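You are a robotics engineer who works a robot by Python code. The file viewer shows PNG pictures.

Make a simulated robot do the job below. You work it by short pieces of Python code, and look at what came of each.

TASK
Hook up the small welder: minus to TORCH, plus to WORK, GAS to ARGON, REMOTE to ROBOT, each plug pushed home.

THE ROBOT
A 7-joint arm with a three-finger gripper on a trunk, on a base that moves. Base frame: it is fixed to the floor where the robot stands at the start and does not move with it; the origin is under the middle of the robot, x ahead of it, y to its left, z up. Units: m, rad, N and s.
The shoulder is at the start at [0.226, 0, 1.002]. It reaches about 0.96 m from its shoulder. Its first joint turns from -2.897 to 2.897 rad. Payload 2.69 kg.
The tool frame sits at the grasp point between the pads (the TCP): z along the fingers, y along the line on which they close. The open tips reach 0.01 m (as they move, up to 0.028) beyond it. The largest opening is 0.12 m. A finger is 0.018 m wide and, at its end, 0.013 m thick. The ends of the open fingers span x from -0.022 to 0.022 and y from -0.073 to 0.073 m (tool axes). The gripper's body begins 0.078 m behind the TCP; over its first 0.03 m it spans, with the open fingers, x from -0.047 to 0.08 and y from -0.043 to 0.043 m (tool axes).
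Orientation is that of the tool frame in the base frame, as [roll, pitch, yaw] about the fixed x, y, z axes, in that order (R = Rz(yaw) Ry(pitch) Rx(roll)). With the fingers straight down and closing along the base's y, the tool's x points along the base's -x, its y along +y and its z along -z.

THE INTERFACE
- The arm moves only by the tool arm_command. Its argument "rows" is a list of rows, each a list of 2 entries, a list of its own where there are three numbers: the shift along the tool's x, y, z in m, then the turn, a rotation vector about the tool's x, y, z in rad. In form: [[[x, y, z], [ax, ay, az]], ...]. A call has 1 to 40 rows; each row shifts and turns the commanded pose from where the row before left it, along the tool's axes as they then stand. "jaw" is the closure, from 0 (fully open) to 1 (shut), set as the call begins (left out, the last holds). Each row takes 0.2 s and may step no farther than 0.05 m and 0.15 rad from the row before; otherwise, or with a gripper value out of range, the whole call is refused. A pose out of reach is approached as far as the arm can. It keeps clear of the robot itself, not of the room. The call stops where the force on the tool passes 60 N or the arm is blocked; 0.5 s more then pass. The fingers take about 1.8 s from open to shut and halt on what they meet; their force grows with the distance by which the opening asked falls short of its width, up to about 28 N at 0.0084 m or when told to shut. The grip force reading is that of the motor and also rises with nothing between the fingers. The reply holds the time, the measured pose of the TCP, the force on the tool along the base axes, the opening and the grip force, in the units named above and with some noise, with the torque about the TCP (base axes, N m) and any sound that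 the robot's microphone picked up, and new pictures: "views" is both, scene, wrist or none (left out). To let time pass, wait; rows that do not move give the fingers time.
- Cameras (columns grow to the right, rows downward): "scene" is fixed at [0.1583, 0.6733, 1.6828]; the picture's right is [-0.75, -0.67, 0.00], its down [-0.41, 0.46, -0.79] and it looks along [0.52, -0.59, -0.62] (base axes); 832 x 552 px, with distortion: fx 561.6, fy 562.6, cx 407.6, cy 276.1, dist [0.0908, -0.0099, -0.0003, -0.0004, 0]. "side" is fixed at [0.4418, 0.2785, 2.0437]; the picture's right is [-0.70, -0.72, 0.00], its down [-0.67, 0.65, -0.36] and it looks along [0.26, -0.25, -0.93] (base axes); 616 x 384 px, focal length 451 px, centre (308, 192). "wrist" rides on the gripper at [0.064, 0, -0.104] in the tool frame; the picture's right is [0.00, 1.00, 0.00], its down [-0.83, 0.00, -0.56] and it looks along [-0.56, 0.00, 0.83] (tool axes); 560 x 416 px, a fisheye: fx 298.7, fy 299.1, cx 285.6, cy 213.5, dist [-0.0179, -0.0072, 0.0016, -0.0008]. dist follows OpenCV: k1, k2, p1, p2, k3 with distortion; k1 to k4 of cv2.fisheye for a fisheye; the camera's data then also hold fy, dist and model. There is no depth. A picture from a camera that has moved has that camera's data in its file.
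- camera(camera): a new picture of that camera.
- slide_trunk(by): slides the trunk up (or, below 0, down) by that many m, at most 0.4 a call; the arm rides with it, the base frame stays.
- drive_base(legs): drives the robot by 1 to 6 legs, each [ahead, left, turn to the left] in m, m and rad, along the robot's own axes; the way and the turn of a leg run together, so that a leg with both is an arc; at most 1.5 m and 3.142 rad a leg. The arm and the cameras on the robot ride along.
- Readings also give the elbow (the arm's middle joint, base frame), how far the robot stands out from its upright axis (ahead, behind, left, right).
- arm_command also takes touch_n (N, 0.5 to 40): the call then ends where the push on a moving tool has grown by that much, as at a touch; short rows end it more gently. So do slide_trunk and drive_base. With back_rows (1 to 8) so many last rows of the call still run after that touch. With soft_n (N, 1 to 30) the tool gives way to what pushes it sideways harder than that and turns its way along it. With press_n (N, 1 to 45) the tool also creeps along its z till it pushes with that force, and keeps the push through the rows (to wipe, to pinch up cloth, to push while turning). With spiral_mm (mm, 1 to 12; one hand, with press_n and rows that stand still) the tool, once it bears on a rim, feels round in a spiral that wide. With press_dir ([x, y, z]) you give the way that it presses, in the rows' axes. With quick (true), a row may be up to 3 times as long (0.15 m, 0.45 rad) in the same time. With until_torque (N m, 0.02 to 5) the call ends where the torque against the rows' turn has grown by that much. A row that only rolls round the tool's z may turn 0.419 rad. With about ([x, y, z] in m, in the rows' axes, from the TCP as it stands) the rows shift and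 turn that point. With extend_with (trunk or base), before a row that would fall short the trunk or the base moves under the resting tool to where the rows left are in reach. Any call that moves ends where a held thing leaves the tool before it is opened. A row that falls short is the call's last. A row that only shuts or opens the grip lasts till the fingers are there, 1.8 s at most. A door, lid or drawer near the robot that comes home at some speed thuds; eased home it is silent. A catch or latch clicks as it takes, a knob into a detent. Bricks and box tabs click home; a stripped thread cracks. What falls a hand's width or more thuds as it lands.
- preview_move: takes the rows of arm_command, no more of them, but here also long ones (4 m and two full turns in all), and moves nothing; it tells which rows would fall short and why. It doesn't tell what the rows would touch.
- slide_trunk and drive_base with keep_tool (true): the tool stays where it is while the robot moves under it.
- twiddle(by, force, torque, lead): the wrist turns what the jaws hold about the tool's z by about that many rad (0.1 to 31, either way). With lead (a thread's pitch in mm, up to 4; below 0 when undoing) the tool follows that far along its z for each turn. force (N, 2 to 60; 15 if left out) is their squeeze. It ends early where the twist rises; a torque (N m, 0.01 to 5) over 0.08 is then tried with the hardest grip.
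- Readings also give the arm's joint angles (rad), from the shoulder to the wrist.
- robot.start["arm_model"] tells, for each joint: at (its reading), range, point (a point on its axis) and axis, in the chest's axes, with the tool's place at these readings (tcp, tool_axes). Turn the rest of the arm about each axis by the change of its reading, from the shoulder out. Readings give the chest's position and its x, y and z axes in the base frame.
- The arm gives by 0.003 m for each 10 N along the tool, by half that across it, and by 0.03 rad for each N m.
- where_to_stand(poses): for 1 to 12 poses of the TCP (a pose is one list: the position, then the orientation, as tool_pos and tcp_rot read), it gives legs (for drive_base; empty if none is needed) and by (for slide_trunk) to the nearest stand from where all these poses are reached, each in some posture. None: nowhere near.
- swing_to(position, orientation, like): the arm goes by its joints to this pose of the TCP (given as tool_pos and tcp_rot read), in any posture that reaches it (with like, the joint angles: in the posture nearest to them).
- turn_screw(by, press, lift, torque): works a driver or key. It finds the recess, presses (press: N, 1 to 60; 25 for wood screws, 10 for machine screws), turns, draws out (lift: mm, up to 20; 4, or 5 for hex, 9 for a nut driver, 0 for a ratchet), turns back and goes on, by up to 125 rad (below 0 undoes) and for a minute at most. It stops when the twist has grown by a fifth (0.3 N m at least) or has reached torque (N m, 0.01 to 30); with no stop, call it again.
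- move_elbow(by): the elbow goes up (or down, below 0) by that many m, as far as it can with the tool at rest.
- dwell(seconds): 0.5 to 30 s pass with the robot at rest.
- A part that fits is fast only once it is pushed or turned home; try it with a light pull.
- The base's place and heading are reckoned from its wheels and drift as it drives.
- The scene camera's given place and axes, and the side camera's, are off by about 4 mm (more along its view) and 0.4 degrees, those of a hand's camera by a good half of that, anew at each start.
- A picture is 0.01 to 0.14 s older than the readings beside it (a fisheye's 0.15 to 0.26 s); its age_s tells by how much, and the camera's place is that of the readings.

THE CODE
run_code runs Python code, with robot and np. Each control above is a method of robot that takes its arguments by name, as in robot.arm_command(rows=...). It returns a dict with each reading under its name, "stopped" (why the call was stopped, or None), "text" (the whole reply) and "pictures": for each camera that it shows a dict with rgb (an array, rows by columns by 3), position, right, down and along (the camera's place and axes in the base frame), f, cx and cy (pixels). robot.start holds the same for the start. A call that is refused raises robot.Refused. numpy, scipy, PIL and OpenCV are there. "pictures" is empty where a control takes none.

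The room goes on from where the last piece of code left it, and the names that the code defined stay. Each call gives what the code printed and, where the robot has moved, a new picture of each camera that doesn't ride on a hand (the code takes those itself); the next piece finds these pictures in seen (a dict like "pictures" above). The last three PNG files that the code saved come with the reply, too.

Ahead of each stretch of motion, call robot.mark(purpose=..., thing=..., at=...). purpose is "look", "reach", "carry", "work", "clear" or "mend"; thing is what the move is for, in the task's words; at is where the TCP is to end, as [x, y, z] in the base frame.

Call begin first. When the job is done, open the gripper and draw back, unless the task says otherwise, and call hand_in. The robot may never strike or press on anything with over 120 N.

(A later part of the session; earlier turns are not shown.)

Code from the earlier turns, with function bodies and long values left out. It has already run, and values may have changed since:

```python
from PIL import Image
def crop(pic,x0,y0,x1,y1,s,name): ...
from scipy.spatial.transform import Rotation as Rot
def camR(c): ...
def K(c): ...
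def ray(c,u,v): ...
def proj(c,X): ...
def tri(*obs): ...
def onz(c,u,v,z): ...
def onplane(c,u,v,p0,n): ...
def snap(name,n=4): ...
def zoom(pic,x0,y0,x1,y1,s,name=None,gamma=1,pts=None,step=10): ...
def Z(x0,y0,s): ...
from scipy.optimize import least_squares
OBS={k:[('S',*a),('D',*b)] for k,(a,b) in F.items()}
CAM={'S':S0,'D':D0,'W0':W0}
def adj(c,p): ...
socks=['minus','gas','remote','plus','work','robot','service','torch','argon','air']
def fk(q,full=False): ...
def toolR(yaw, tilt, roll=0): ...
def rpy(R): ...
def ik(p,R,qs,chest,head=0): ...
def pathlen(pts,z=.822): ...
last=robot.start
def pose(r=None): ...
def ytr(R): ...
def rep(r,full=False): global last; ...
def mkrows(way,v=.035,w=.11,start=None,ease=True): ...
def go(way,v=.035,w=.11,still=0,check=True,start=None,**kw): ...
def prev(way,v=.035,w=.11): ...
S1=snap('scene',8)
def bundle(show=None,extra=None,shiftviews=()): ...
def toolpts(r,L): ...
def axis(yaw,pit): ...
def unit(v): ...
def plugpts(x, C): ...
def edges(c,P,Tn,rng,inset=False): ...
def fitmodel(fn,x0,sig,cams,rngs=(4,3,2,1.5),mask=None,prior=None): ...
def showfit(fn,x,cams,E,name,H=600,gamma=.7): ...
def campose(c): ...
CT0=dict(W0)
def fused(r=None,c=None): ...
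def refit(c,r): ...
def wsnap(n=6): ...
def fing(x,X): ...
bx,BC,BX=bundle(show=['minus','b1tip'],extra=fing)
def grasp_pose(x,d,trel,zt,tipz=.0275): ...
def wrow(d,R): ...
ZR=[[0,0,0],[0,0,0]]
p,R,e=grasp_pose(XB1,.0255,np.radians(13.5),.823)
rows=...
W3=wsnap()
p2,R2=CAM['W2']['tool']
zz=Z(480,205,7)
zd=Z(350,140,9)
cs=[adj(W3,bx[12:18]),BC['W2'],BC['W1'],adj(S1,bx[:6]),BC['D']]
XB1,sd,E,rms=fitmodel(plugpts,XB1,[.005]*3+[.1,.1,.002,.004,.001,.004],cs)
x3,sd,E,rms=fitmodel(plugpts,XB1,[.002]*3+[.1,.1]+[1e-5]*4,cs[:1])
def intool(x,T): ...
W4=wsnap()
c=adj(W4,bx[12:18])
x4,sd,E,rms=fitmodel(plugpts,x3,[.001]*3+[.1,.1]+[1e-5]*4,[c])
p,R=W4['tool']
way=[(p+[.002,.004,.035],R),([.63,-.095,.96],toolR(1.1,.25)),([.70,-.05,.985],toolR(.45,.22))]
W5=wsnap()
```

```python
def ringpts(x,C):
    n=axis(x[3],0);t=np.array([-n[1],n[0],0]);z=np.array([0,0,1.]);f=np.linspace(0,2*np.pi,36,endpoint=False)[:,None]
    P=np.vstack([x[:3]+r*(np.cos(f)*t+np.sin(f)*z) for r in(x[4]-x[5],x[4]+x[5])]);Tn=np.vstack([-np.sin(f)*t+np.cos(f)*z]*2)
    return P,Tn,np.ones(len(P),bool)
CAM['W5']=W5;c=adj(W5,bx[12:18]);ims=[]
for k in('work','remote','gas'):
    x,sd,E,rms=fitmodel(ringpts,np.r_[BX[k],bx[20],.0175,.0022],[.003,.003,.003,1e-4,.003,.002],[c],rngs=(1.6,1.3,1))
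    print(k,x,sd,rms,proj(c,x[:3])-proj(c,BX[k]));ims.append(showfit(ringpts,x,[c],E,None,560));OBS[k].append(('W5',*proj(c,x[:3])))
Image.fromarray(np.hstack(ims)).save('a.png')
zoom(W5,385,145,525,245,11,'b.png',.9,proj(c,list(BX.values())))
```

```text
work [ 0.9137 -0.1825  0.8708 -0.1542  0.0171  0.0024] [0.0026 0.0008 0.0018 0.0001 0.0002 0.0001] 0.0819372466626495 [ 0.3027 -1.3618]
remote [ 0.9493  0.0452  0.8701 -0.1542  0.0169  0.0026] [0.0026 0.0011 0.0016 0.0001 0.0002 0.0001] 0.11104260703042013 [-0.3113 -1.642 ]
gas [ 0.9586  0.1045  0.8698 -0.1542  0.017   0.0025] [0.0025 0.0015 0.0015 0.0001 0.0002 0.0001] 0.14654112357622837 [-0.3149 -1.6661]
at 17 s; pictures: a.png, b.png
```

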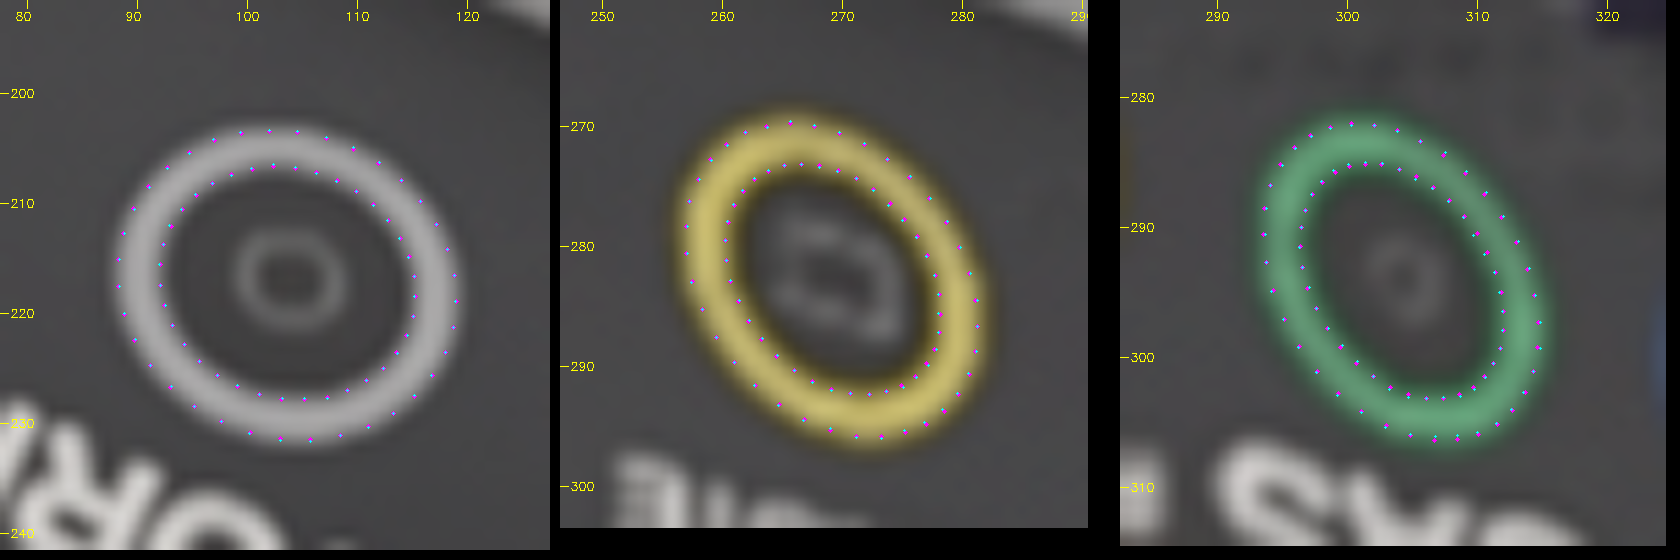

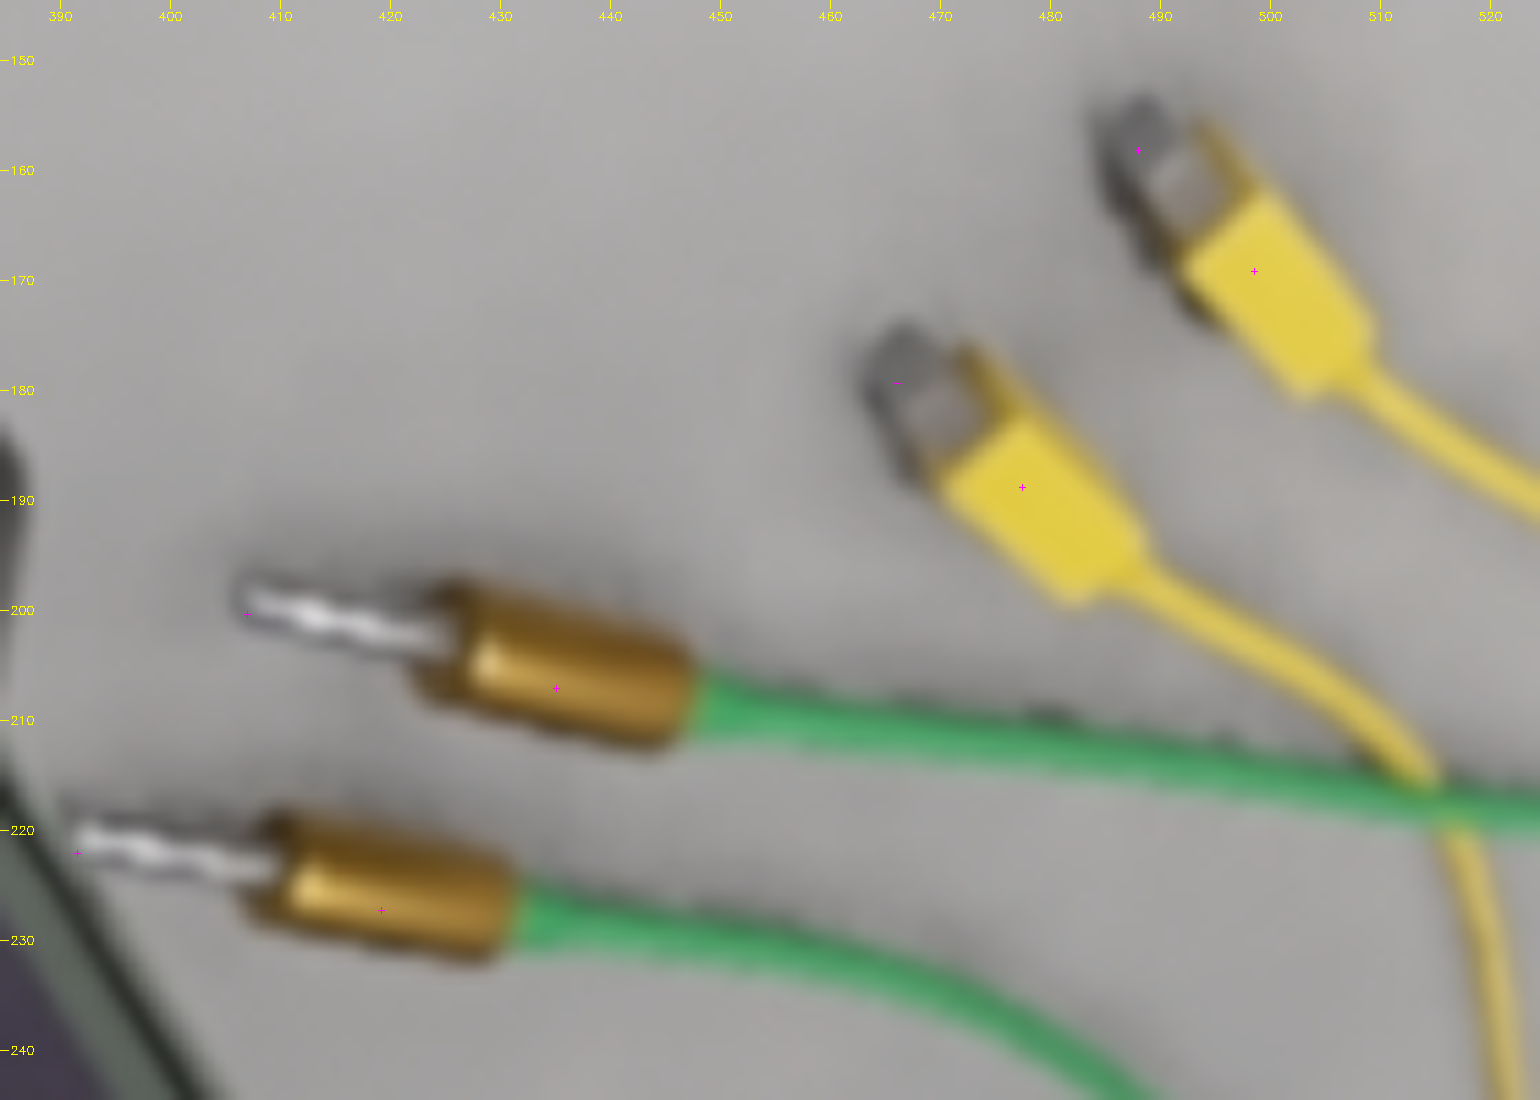

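```python
zb=Z(385,145,11)
for k,uv in {'g1tip':(72,835),'g2tip':(238,596),'g1c':(381,888),'g2c':(556,670),'y1c':(1030,478),'y2c':(1262,260)}.items(): OBS[k].append(('W5',*zb(*uv)))
def ex2(x,X): return fing(x,X)+[(x[18]-.821)/.001]
bx,BC,BX=bundle(show=socks,extra=ex2)
rep(robot.drive_base(legs=[[.12,.2,0]]),True)
W6=wsnap();zoom(W6,0,0,560,416,2,'a.png',.8,proj(adj(W6,bx[12:18]),list(BX.values())),step=50);
```

```text
cost 26.065156006898892 178
[[ 0.0008 -0.0004  0.0065 -0.0102 -0.0009 -0.0002]
 [ 0.0004  0.0013  0.0034  0.0006 -0.0013  0.0029]
 [-0.0009 -0.0015 -0.0017 -0.0045  0.0043  0.0021]]
table,sock,yaw,d [ 0.8218  0.8699 -0.1551  0.9313] [0.0009 0.0009 0.0022 0.001 ] shift [-0.  0. -0.]
W0 [ 0.0004  0.0001  0.0001 -0.0001  0.0003 -0.0004]
W1 [ 0.0002 -0.0002 -0.0003 -0.0004  0.0001  0.0005]
W2 [-0.     -0.0006  0.0002  0.0006  0.0002  0.0003]
W5 [ 0.0002  0.0004 -0.0002 -0.0005  0.0001 -0.0002]
minus [0.9685 0.1649 0.8698] [0.001  0.001  0.0009] [[0.0, -0.0], [0.0, 0.1], [-0.1, 0.1], [0.0, 0.0]]
gas [0.9591 0.1054 0.8697] [0.0009 0.001  0.0009] [[0.1, -0.0], [-0.0, -0.0], [0.1, -0.0], [-0.0, 0.0], [0.1, 0.1]]
remote [0.9497 0.0462 0.8699] [0.0009 0.0009 0.0009] [[0.0, -0.1], [-0.0, 0.0], [0.0, -0.1], [-0.0, -0.1], [0.1, 0.1]]
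plus [ 0.9404 -0.0132  0.8699] [0.001  0.0009 0.0009] [[0.0, -0.0], [-0.1, -0.0], [0.1, -0.2]]
work [ 0.9142 -0.1818  0.8699] [0.0011 0.001  0.0009] [[-0.0, 0.0], [-0.1, 0.0], [-0.1, -0.0]]
robot [ 0.8888 -0.3442  0.8698] [0.0012 0.0013 0.001 ] [[0.1, -0.1], [-0.1, 0.0], [-0.0, 0.0]]
service [ 0.8777 -0.4152  0.8699] [0.0013 0.0015 0.001 ] [[-0.1, 0.1], [0.1, -0.0], [-0.0, 0.0]]
torch [0.9947 0.3332 0.8699] [0.0011 0.0012 0.001 ] [[-0.0, -0.0], [0.1, 0.0], [0.2, -0.3]]
argon [1.02   0.4953 0.8699] [0.0014 0.0015 0.0009] [[-0.0, -0.0], [0.0, 0.0]]
air [1.0311 0.5665 0.8698] [0.0015 0.0016 0.0009] [[0.0, -0.0], [-0.0, -0.0]]
time_s: 18.8
tool_pos: [0.8203, 0.1503, 0.9849]
tcp_rot: [3.139, 0.223, -2.693]
ft_force: [-0.7, -0.6, -0.6]
moment: [0.04, -0.04, 0.02]
gripper_width: 0.0213
grasp_force: 27.5
joint angles: [1.189, 1.918, -1.25, 1.866, 1.936, -1.545, 0.319]
elbow: [0.4991, -0.0954, 1.1361]
trunk travel left (down, up): [-0.578, 0.035]
robot x, y, heading: [0.1213, 0.2016, -0.001]
stands out: [0.732, 0.306, 0.306, 0.372]
chest position: [0.2453, 0.2019, 1.0005]
chest axes: [[1.0, -0.0014, 0.0002], [0.0014, 1.0, 0.0002], [-0.0002, -0.0002, 1.0]]
at 19 s; pictures: scene, side, a.png
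```

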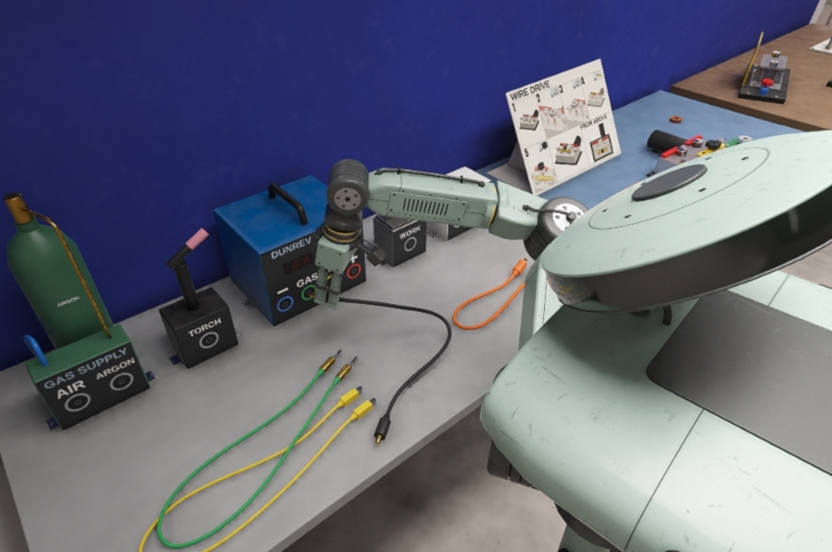

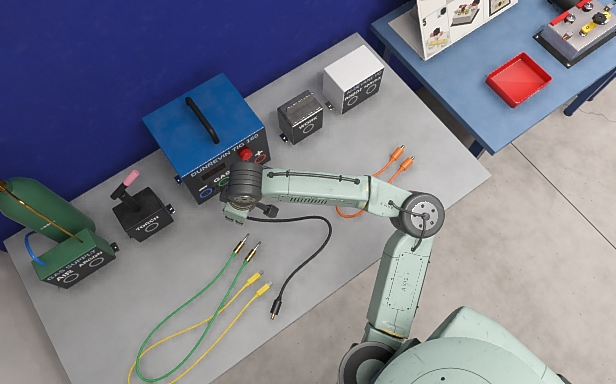

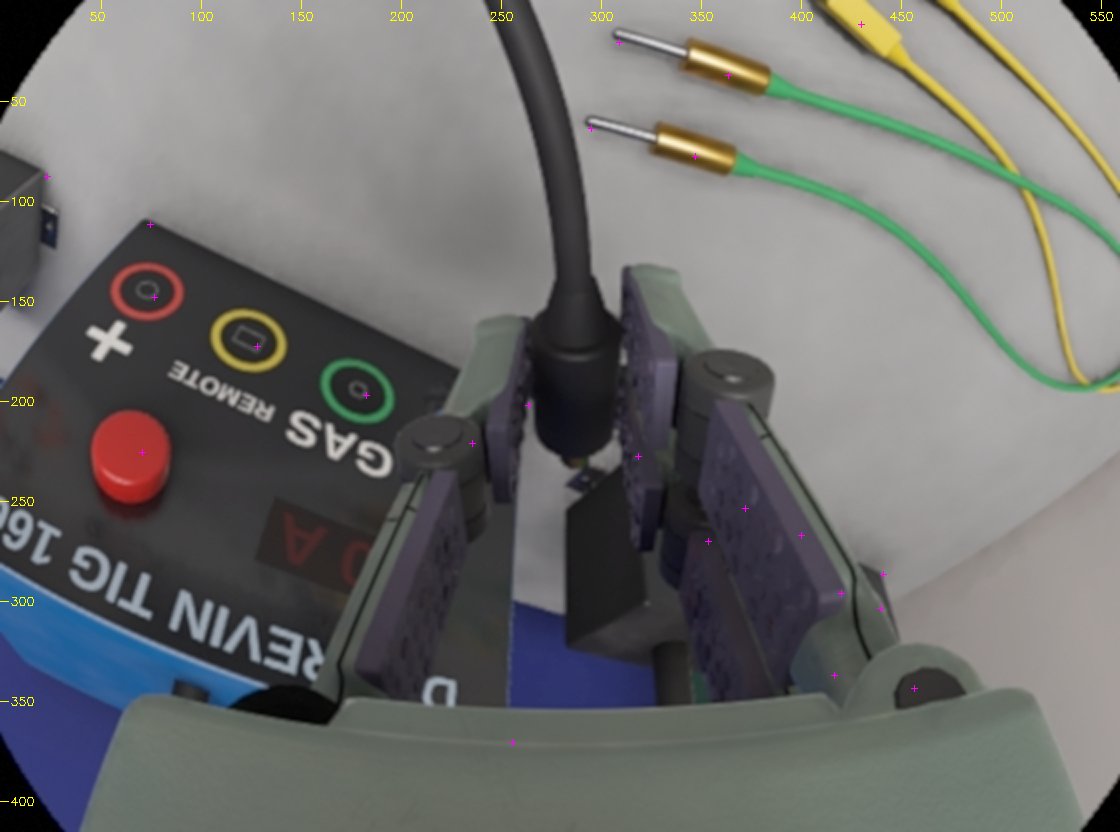

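```python
SHIFTV=[]
def wadj(c):
    c=adj(c,bx[12:18]);Rz=Rot.from_euler('z',bx[24]).as_matrix()
    c['position']=Rz@c['position']+[bx[22],bx[23],0]
    for a in('right','down','along'): c[a]=Rz@c[a]
    return c
def toroom(T):
    Rz=Rot.from_euler('z',bx[24]).as_matrix();return Rz@T[0]+[bx[22],bx[23],0],Rz@T[1]
def torobot(T):
    Rz=Rot.from_euler('z',bx[24]).as_matrix();return Rz.T@(np.array(T[0])-[bx[22],bx[23],0]),Rz.T@T[1]
def ringfit(c,k,uv=None,mask=None,rngs=(2,1.6,1.3,1)):
    n=axis(bx[20],0)
    X=BX[k] if uv is None else onplane(c,*uv,BX[k],n)
    return fitmodel(ringpts,np.r_[X,bx[20],.017,.0025],[.003,.003,.003,1e-4,.003,.002],[c],rngs=rngs,mask=mask)
CAM['W6']=W6;SHIFTV.append('W6');c=wadj(W6);ims=[]
for k,uv in(('plus',(73.5,145)),('remote',(124,169.5)),('gas',(178.5,195))):
    x,sd,E,rms=ringfit(c,k,uv);print(k,x,rms);ims.append(showfit(ringpts,x,[c],E,None,560));OBS[k].append(('W6',*proj(c,x[:3])))
Image.fromarray(np.hstack(ims)).save('a.png')
zoom(W6,285,0,460,100,8,'b.png',.9)
a=zoom(W4,250,130,325,245,9,None,.55);b=zoom(W5,250,130,325,245,9,None,.55);Image.fromarray(np.hstack([a,b])).save('c.png')
```

```text
plus [ 0.9393 -0.019   0.8682 -0.1551  0.0172  0.0023] 0.08260805160471885
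remote [ 0.9487  0.0409  0.8685 -0.1551  0.0172  0.0023] 0.09282707756382334
gas [ 0.9581  0.1007  0.8687 -0.1551  0.0172  0.0022] 0.10191278092885997
at 19 s; pictures: a.png, b.png, c.png
```

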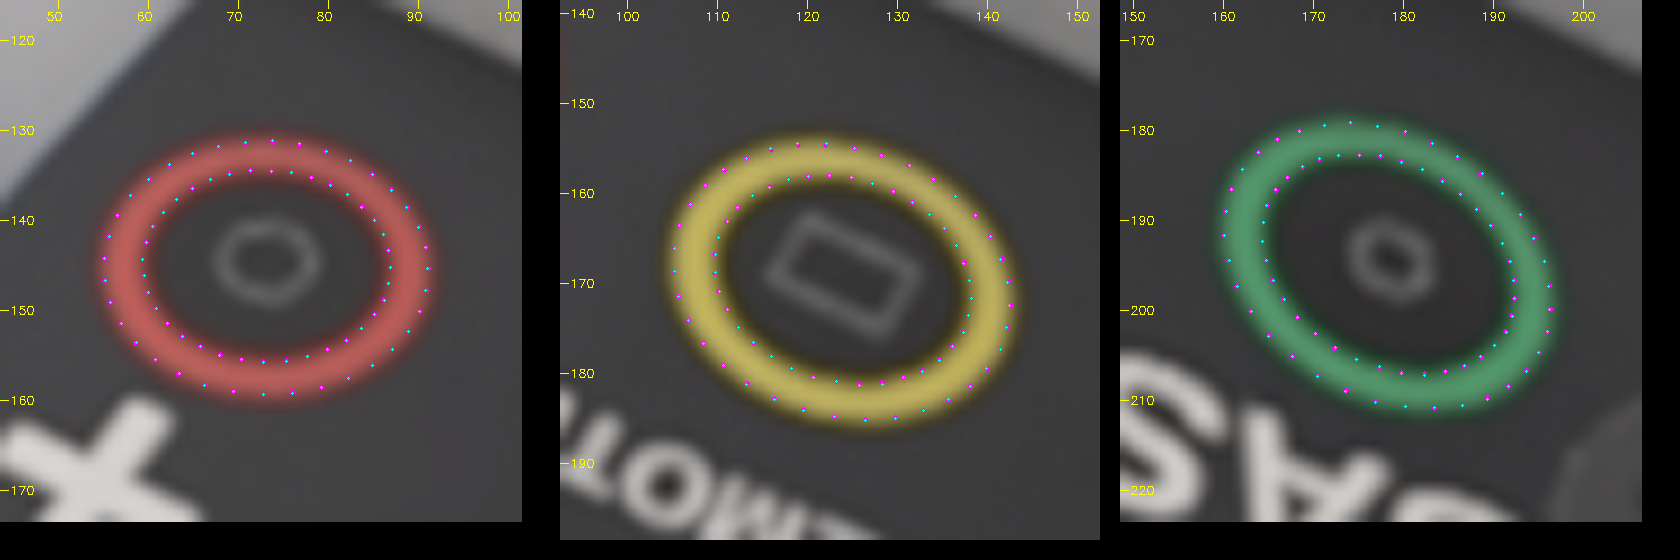

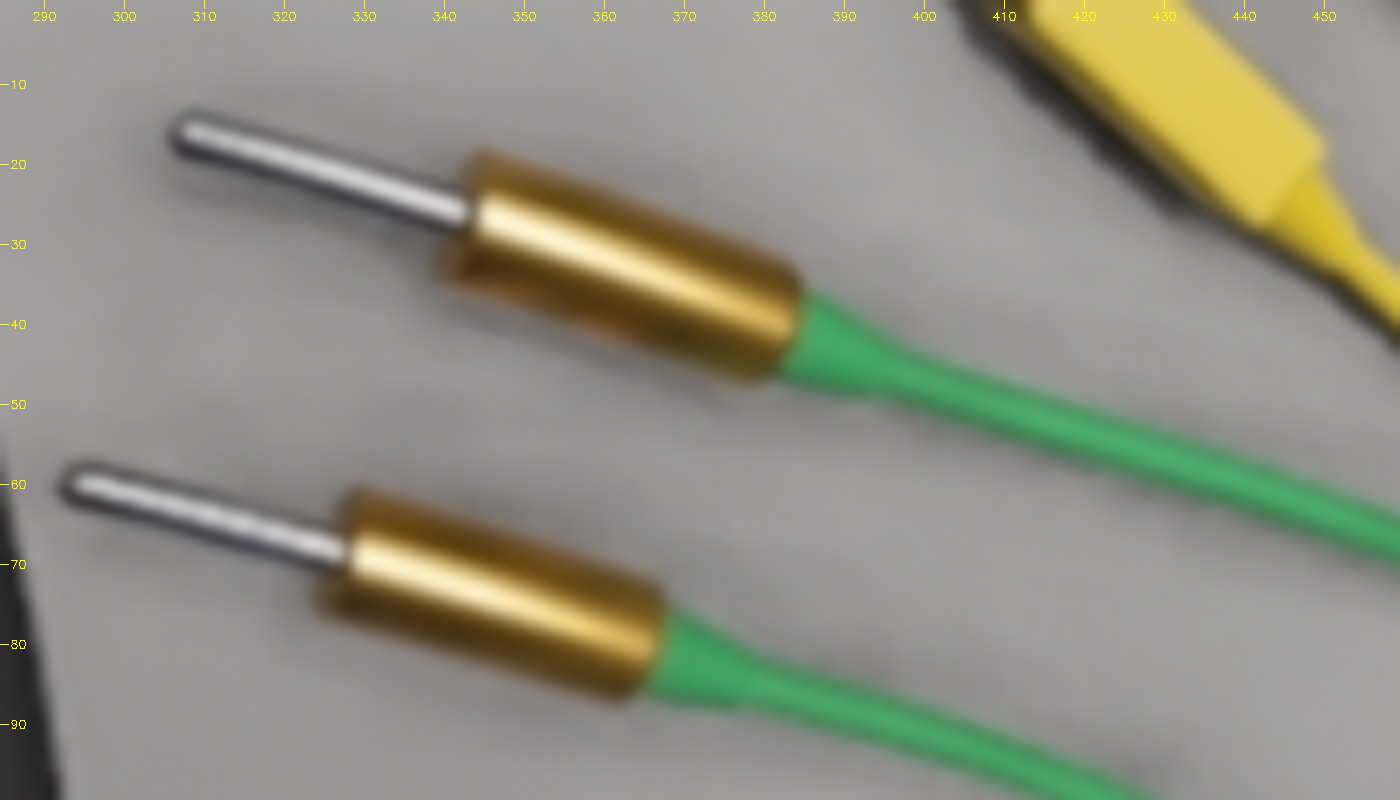

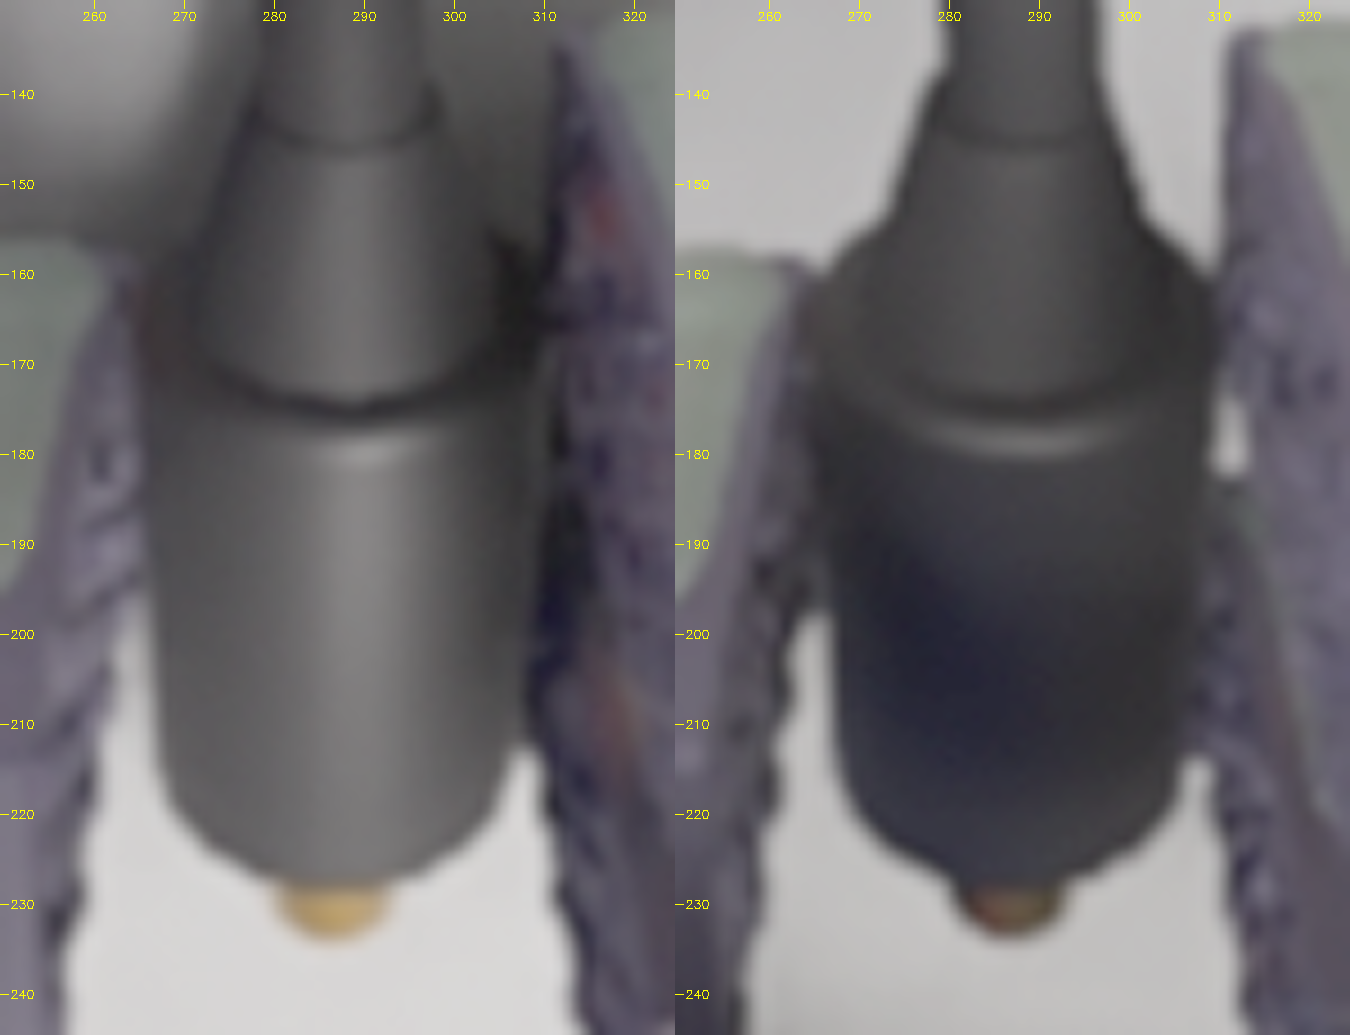

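```python
zb=Z(285,0,8)
for k,uv in {'g1tip':(62,482),'g2tip':(172,130),'g1c':(490,598),'g2c':(622,270)}.items(): OBS[k].append(('W6',*zb(*uv)))
bx,BC,BX=bundle(show=socks,extra=ex2,shiftviews=SHIFTV)
GB=(np.array([-.023,0,.0265]),unit([-.976,0,.217]))
def ins_pose(X,G,back,roll=0):
    # tool pose (room) with the plug's shoulder `back` before the socket X
    S,a=G;n=axis(bx[20],0);trel=np.arctan2(a[2],-a[0])
    R=toolR(bx[20],trel,roll)
    v=np.cross(R@a,n);R=Rot.from_rotvec(v).as_matrix()@R
    return X-back*n-R@S,R
def gor(way,W=None,**kw):
    st=W['tool'] if W is not None else fused()
    return go([torobot(t) for t in way],start=st,**kw)
p,R=ins_pose(BX['minus'],GB,.0144+.025)
gor([([.87,.172,.93],toolR(.05,.22)),(p,R)],W6,v=.018,w=.08)
W7=wsnap();zoom(W7,0,0,560,416,2,'a.png',.8,proj(wadj(W7),list(BX.values())),step=50)
S7=snap('scene',6);zoom(S7,250,240,370,350,9,'b.png',.7);
```

```text
cost 27.231295097201432 192
[[ 0.0008 -0.0004  0.0064 -0.0101 -0.001  -0.0001]
 [ 0.0004  0.0013  0.0033  0.0006 -0.0013  0.0029]
 [-0.0008 -0.0016 -0.0017 -0.0048  0.0042  0.002 ]]
table,sock,yaw,d [ 0.8219  0.87   -0.1551  0.9313] [0.0009 0.0009 0.0022 0.001 ] shift [ 0.0031 -0.0004  0.0053]
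W0 [ 0.0004  0.0001  0.0001 -0.0001  0.0003 -0.0003]
W1 [ 0.0002 -0.0002 -0.0003 -0.0004  0.      0.0005]
W2 [-0.0001 -0.0006  0.0002  0.0006  0.0002  0.0003]
W5 [ 0.0003  0.0004 -0.0003 -0.0005  0.0001 -0.0001]
W6 [-0.     -0.0002  0.0002  0.0001  0.     -0.0001]
minus [0.9685 0.165  0.8699] [0.001  0.001  0.0009] [[0.0, -0.0], [0.0, 0.1], [-0.1, 0.1], [0.0, 0.0]]
gas [0.9591 0.1055 0.8699] [0.0009 0.001  0.0009] [[0.1, -0.1], [-0.0, -0.0], [0.0, -0.0], [-0.0, 0.0], [0.1, 0.1], [0.1, 0.0]]
remote [0.9497 0.0462 0.87  ] [0.0009 0.0009 0.0009] [[0.0, -0.1], [-0.0, 0.0], [-0.0, -0.1], [-0.0, -0.0], [0.1, 0.1], [0.0, -0.0]]
plus [ 0.9404 -0.0131  0.87  ] [0.0009 0.0009 0.0009] [[0.0, -0.0], [-0.1, 0.0], [0.1, -0.1], [-0.0, -0.0]]
work [ 0.9142 -0.1817  0.87  ] [0.0011 0.001  0.0009] [[-0.0, 0.0], [-0.1, 0.0], [-0.1, -0.0]]
robot [ 0.8889 -0.3441  0.8699] [0.0012 0.0013 0.0009] [[0.1, -0.1], [-0.1, 0.0], [-0.1, 0.0]]
service [ 0.8777 -0.4151  0.87  ] [0.0013 0.0015 0.0009] [[-0.1, 0.1], [0.1, -0.0], [-0.0, 0.0]]
torch [0.9947 0.3333 0.8701] [0.0011 0.0012 0.0009] [[-0.1, -0.0], [0.1, 0.0], [0.2, -0.3]]
argon [1.0201 0.4953 0.87  ] [0.0014 0.0015 0.0009] [[-0.0, -0.0], [0.0, 0.0]]
air [1.0311 0.5665 0.87  ] [0.0015 0.0016 0.0009] [[0.0, -0.0], [-0.0, -0.0]]
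t 21.1 p [0.9019, 0.1737, 0.8914] ytr [-0.158  0.22  -0.005] F [0.6, 0.3, 0.4] M [-0.01, -0.04, 0.04] w 0.0221 g 27.9 q [0.939, 1.864, -1.511, 1.733, 1.684, -1.459, 0.97] stopped None
   > joints allow a turn about the tool's z of: [2.094, -3.84]
at 21 s; pictures: scene, side, a.png, b.png
```

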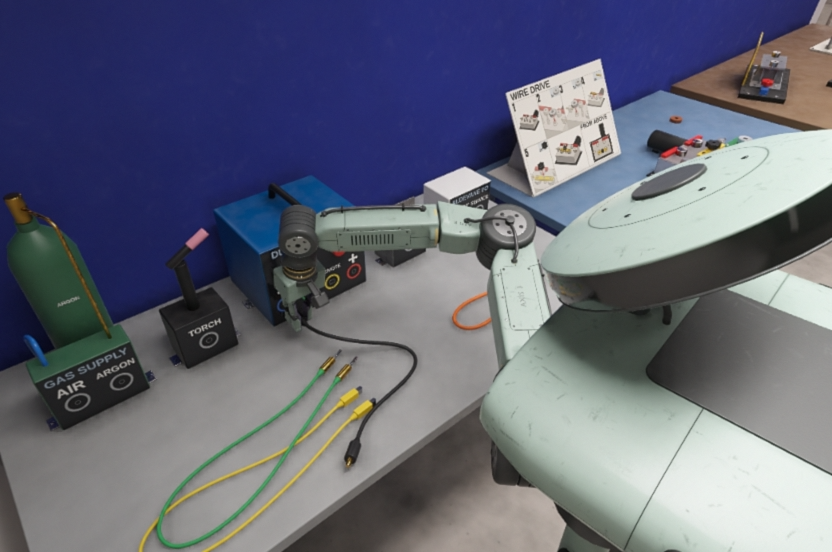

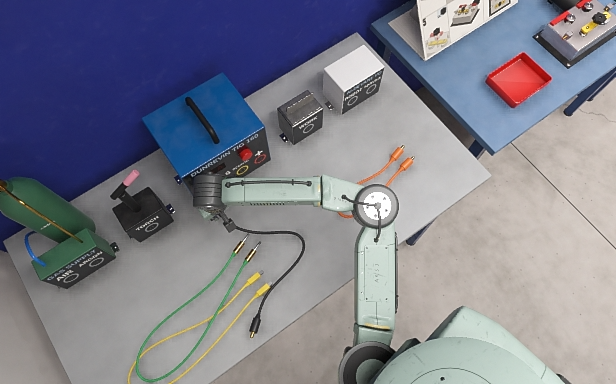

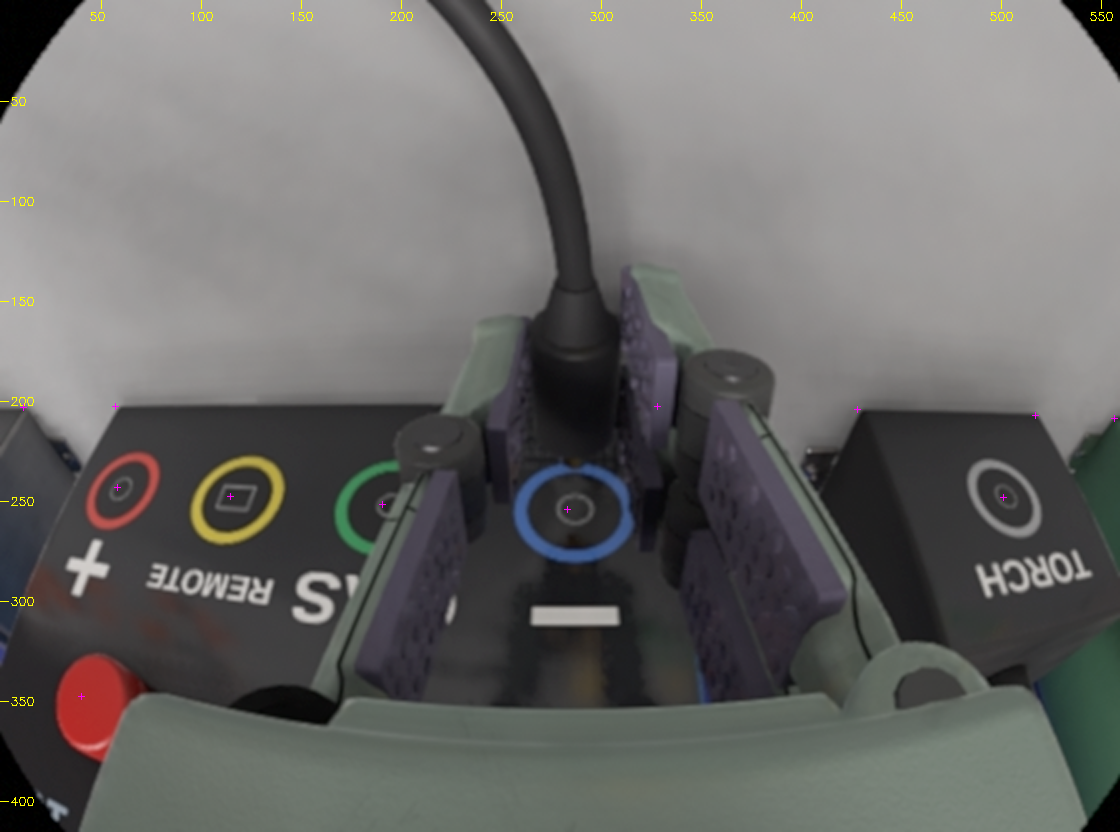

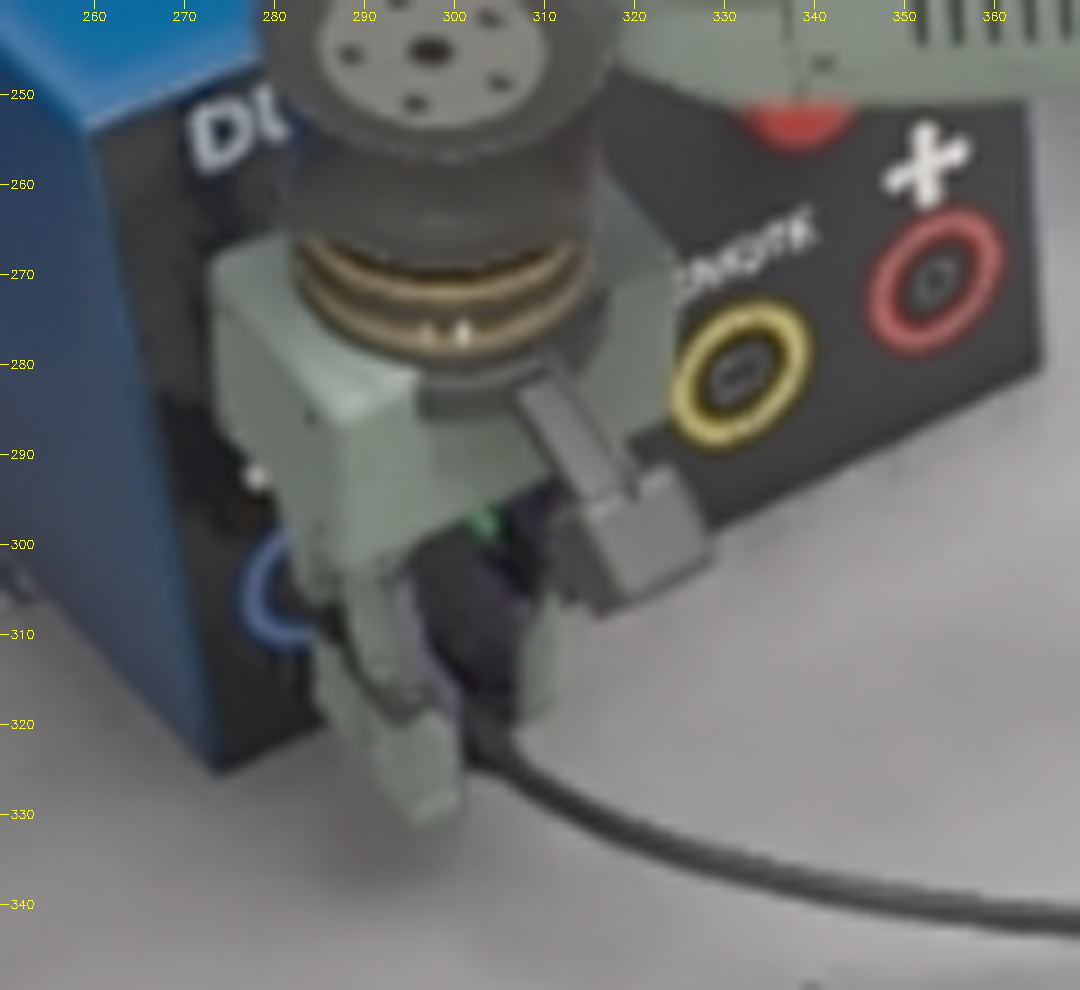

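```python
def locate(W,name,items,rebundle=True,img='a.png'):
    global bx,BC,BX
    c=wadj(W);ims=[];ob=[]
    for k,uv in items:
        x,sd,E,rms=ringfit(c,k,uv);ims.append(showfit(ringpts,x,[c],E,None,400));ob.append((k,proj(c,x[:3])))
        print(k,x[:3]-BX[k],'r',round(x[4]*np.linalg.norm(BX[k]-c['position'])/np.linalg.norm(x[:3]-c['position']),5),round(rms,2),ob[-1][1])
    if img: Image.fromarray(np.hstack(ims)).save(img)
    if rebundle:
        CAM[name]=W;SHIFTV.append(name)
        for k,uv in ob: OBS[k].append((name,*uv))
        bx,BC,BX=bundle(show=[k for k,_ in items],extra=ex2,shiftviews=SHIFTV);c=BC[name]
    else:
        s=least_squares(lambda p:np.r_[np.concatenate([(proj(adj(c,p),BX[k])-uv)/.15 for k,uv in ob]),p/([.0012]*3+[.002]*3)],np.zeros(6),x_scale=.001)
        print('pnp',s.x,s.fun[:-6]*.15);c=adj(c,s.x)
    ct=adj(CT0,bx[12:18]);R=camR(c).T@camR(ct);W['room']=(c['position']-R@ct['position'],R);W['cam']=c
    print('tool by rings',W['room'][0],np.round(ytr(R),4),'by readings',toroom(W['tool'])[0],np.round(ytr(toroom(W['tool'])[1]),4))
def panel(v):
    n=axis(bx[20],0);return np.array([v@n,v@[-n[1],n[0],0],v[2]])
def rel(T,G,k):
    return panel(T[0]+T[1]@G[0]-BX[k]),panel(T[1]@G[1])
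locate(W7,'W7',[('minus',(287,254.5)),('remote',(118,249)),('plus',(60.5,244.5)),('torch',(502.5,248.5))])
print(rel(W7['room'],GB,'minus'))
cs=[adj(W3,bx[12:18]),BC['W2'],BC['W1'],adj(S1,bx[:6]),BC['D']]
XB1,sd,E,rms=fitmodel(plugpts,XB1,[.005]*3+[.1,.1,.002,.004,.001,.004],cs);print(XB1,rms)
for W in(W3,W4):
    x,sd,E,rms=fitmodel(plugpts,XB1,[.001]*3+[.03,.03]+[1e-5]*4,[adj(W,bx[12:18])]);print(x,rms,intool(x,W['tool']))
```

```text
minus [0.0003 0.0023 0.0003] r 0.01702 0.17 [286.9122 254.4297]
remote [0.0002 0.0032 0.0006] r 0.01713 0.1 [117.6013 248.5542]
plus [0.0003 0.0034 0.0007] r 0.01714 0.07 [ 60.2906 244.1951]
torch [-0.      0.0009  0.0001] r 0.0169 0.06 [502.3404 248.0056]
cost 29.725246223854096 200
[[ 0.0007 -0.0006  0.0062 -0.0105 -0.0011 -0.0004]
 [ 0.0003  0.0013  0.0033  0.0004 -0.0014  0.0028]
 [-0.001  -0.0016 -0.0014 -0.0051  0.0051  0.0024]]
table,sock,yaw,d [ 0.8216  0.8696 -0.155   0.9314] [0.0008 0.0008 0.0022 0.001 ] shift [ 0.0023 -0.0009  0.005 ]
W0 [ 0.0005  0.      0.0001 -0.0001  0.0002 -0.0004]
W1 [ 0.0001 -0.0002 -0.0004 -0.0004 -0.0001  0.0005]
W2 [-0.0001 -0.0006  0.0001  0.0007  0.0001  0.0003]
W5 [ 0.0003  0.0003 -0.0002 -0.0003  0.0002 -0.0002]
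W6 [ 0.0004  0.0003  0.0008 -0.0002  0.0004 -0.0002]
W7 [-0.0009 -0.0002 -0.0003  0.     -0.0001  0.0002]
minus [0.9686 0.1654 0.8696] [0.001  0.001  0.0009] [[-0.0, -0.0], [-0.0, 0.1], [-0.0, 0.1], [0.0, 0.1], [-0.1, 0.0]]
remote [0.9499 0.0465 0.8696] [0.0009 0.0009 0.0008] [[0.0, -0.1], [-0.0, 0.0], [-0.0, -0.2], [-0.1, -0.0], [0.1, 0.0], [0.1, 0.0], [-0.1, -0.0]]
plus [ 0.9405 -0.0129  0.8697] [0.0009 0.0009 0.0009] [[0.0, -0.0], [-0.1, -0.0], [0.0, -0.1], [-0.0, 0.0], [0.0, -0.0]]
torch [0.9949 0.3336 0.8697] [0.0011 0.0012 0.0009] [[-0.0, -0.0], [0.1, -0.0], [0.2, -0.4], [0.1, 0.0]]
tool by rings [0.9025 0.1752 0.8917] [-0.1533  0.2204 -0.0057] by readings [0.903  0.1761 0.8916] [-0.153   0.2204 -0.0058]
(array([-0.0386, -0.0005,  0.0013]), array([1.    , 0.0017, 0.0016]))
[ 0.5839 -0.112   0.8344  1.6236  0.1085  0.0106  0.0338  0.0037  0.0142] 0.4842919659322273
[ 0.5839 -0.1122  0.8346  1.621   0.1105  0.0106  0.0338  0.0037  0.0142] 0.37401608283472876 (array([-0.0239,  0.0003,  0.0283]), array([-0.9792, -0.0038,  0.2027]))
[ 0.5841 -0.1136  0.8351  1.6193  0.0952  0.0106  0.0338  0.0037  0.0142] 0.5070330811038508 (array([-0.0235,  0.0002,  0.0277]), array([-0.976 , -0.004 ,  0.2176]))
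at 21 s; pictures: a.png
```

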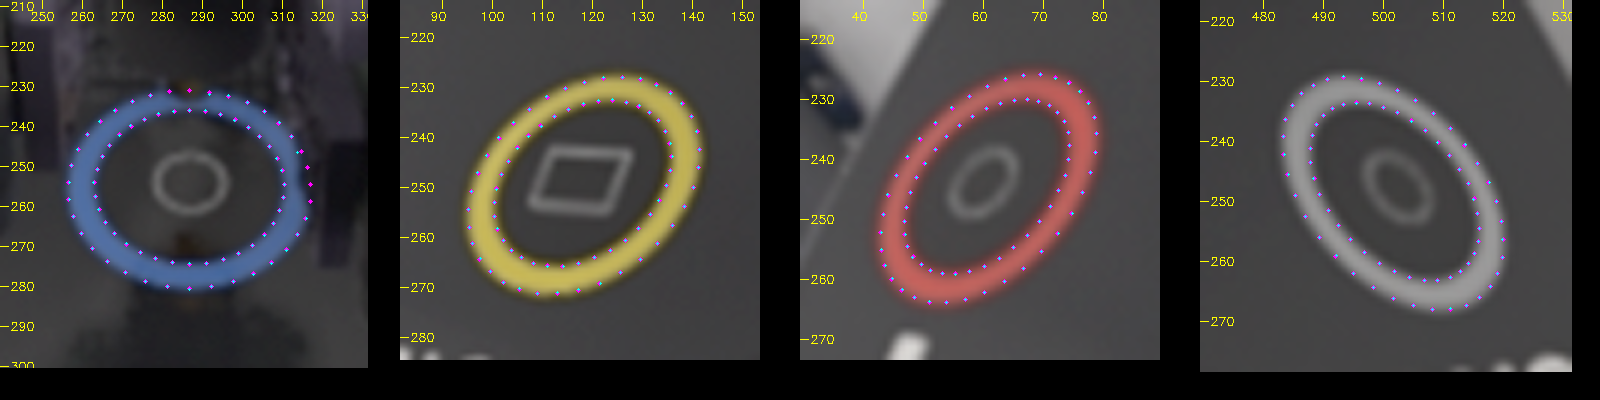

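```python
GB=(np.array([-.0237,.0002,.0278]),unit([-.978,-.002,.21]))
NN=axis(bx[20],0)
robot.mark(purpose='work',thing='black plug into minus',at=torobot(ins_pose(BX['minus'],GB,0))[0].tolist())
p,R=ins_pose(BX['minus'],GB,.019)
rows=mkrows([(p,R)],v=.005,start=W7['room'],ease=False)+[wrow(NN*.002,R)]*11
rep(robot.arm_command(rows=rows,touch_n=10))
W8=wsnap();print(rel(toroom(W8['tool']),GB,'minus'),panel(np.array(last['ft_force'])))
zoom(W8,200,120,380,300,6,'a.png',.55,step=20);
```

```text
t 23.5 p [0.9227, 0.1672, 0.892] ytr [-0.156  0.209  0.004] F [-1.5, 0.3, -1.9] M [-0.02, 0.03, 0.03] w 0.0219 g 27.8 q [0.895, 1.84, -1.515, 1.635, 1.684, -1.475, 0.911] stopped stopped in row 10: the force on the tool changed by as much as was asked; the commanded pose now lies on the row's line, as far along as the tool got
   > joints allow a turn about the tool's z of: [2.094, -3.84]
   > stopped in row 10: the force on the tool changed by as much as was asked; the commanded pose now lies on the row's line, as far along as the tool got
(array([-0.0159, -0.0002, -0.0003]), array([ 1.    ,  0.0027, -0.0043])) [-1.5283  0.0648 -1.9   ]
at 24 s; pictures: scene, side, a.png
```

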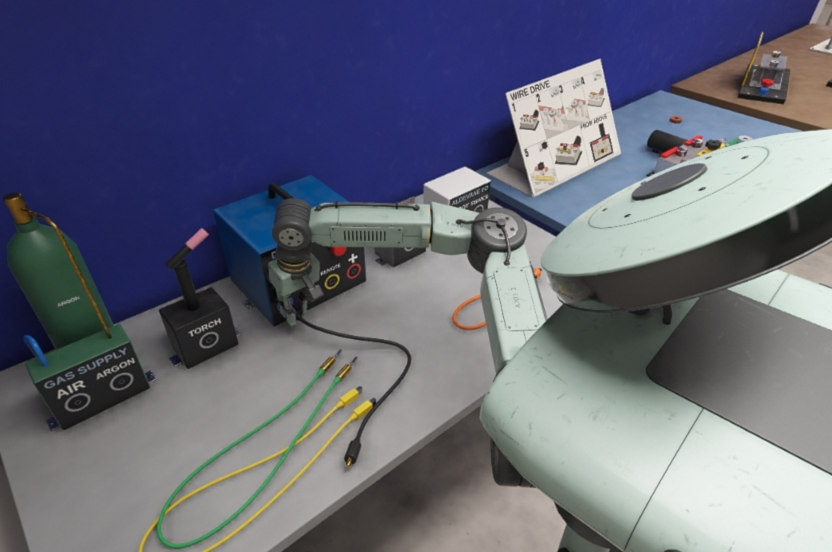

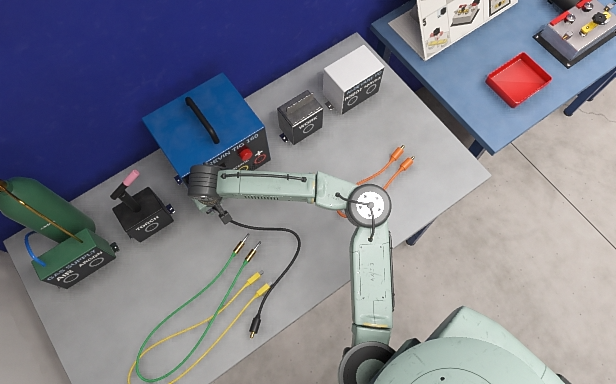

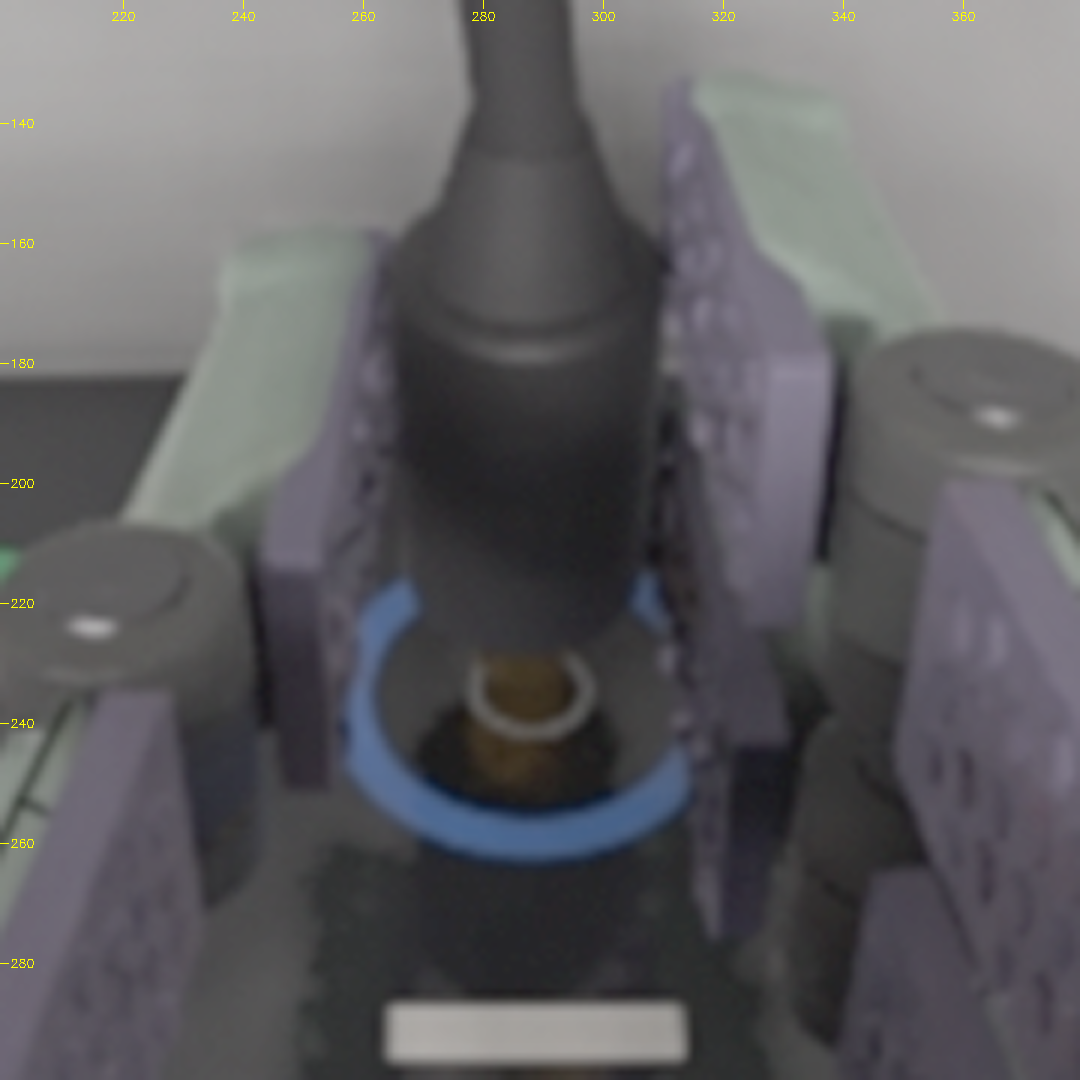

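```python
locate(W8,'W8',[('minus',None),('remote',None),('plus',None),('torch',None)])
print(rel(W8['room'],GB,'minus'))
def plugx(T,G,dims):
    a=T[1]@G[1];return np.r_[T[0]+T[1]@G[0],np.arctan2(a[1],a[0]),np.arcsin(a[2]),dims]
def mirror(x,k):
    n=axis(bx[20],0);y=x.copy();y[:3]=x[:3]-2*((x[:3]-BX[k])@n)*n;y[3]=2*bx[20]+np.pi-x[3];return y
DP=XB1[5:9]
x=plugx(W8['room'],GB,DP);c=W8['cam']
P,_,V=plugpts(x,c['position']);Pm,_,Vm=plugpts(mirror(x,'minus'),c['position'])
im=np.clip(W8['rgb']*3.,0,255).astype(np.uint8)
a=zoom(im,250,200,325,290,11,None,.7,proj(c,np.r_[P[V],Pm[Vm],[BX['minus']]]));b=zoom(im,250,200,325,290,11,None,.7)
Image.fromarray(np.hstack([a,b])).save('b.png')
```

```text
minus [0.0005 0.0003 0.0006] r 0.01717 0.24 [287.6807 234.6748]
remote [0.0006 0.     0.0006] r 0.01712 0.11 [103.9203 231.8082]
plus [ 0.0006 -0.      0.0006] r 0.01712 0.09 [ 45.3307 229.484 ]
torch [0.     0.0007 0.001 ] r 0.01711 0.07 [515.8698 230.1104]
cost 30.704122844243997 208
[[ 0.0007 -0.0005  0.0064 -0.0104 -0.0011 -0.0003]
 [ 0.0003  0.0013  0.0035  0.0004 -0.0015  0.0028]
 [-0.001  -0.0017 -0.0012 -0.0054  0.0049  0.0021]]
table,sock,yaw,d [ 0.8217  0.8697 -0.1549  0.9313] [0.0008 0.0008 0.0022 0.001 ] shift [ 0.002  -0.0005  0.0044]
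W0 [ 0.0005  0.      0.0001 -0.0001  0.0002 -0.0004]
W1 [ 0.0001 -0.0002 -0.0005 -0.0004 -0.0001  0.0005]
W2 [-0.0001 -0.0005  0.0001  0.0006  0.0001  0.0003]
W5 [ 0.0004  0.0004 -0.0003 -0.0004  0.0002 -0.0002]
W6 [ 0.0005  0.0005  0.0008 -0.0003  0.0004 -0.0003]
W7 [-0.0007  0.     -0.0005 -0.      0.0001  0.0001]
W8 [-0.0002 -0.0005  0.0004  0.0002 -0.0003  0.0002]
minus [0.9686 0.1654 0.8697] [0.0009 0.001  0.0009] [[-0.0, -0.0], [-0.0, 0.1], [-0.0, 0.1], [0.0, 0.1], [-0.2, 0.0], [0.1, 0.0]]
remote [0.9499 0.0466 0.8697] [0.0009 0.0009 0.0008] [[0.0, -0.1], [-0.0, 0.0], [-0.0, -0.2], [-0.1, -0.0], [0.1, 0.0], [0.1, 0.1], [-0.0, -0.0], [-0.0, -0.0]]
plus [ 0.9405 -0.0128  0.8698] [0.0009 0.0009 0.0008] [[0.0, -0.0], [-0.1, -0.0], [0.0, -0.1], [-0.0, 0.0], [0.1, -0.0], [-0.0, -0.0]]
torch [0.9948 0.3336 0.8698] [0.0011 0.0012 0.0009] [[-0.0, -0.0], [0.1, 0.0], [0.2, -0.4], [0.2, 0.0], [-0.1, -0.0]]
tool by rings [0.924  0.1713 0.891 ] [-0.1513  0.207   0.0055] by readings [0.9241 0.1715 0.8916] [-0.1509  0.2072  0.0056]
(array([-0.0161, -0.0006, -0.001 ]), array([ 1.    ,  0.0016, -0.0045]))
at 24 s; pictures: a.png, b.png
```

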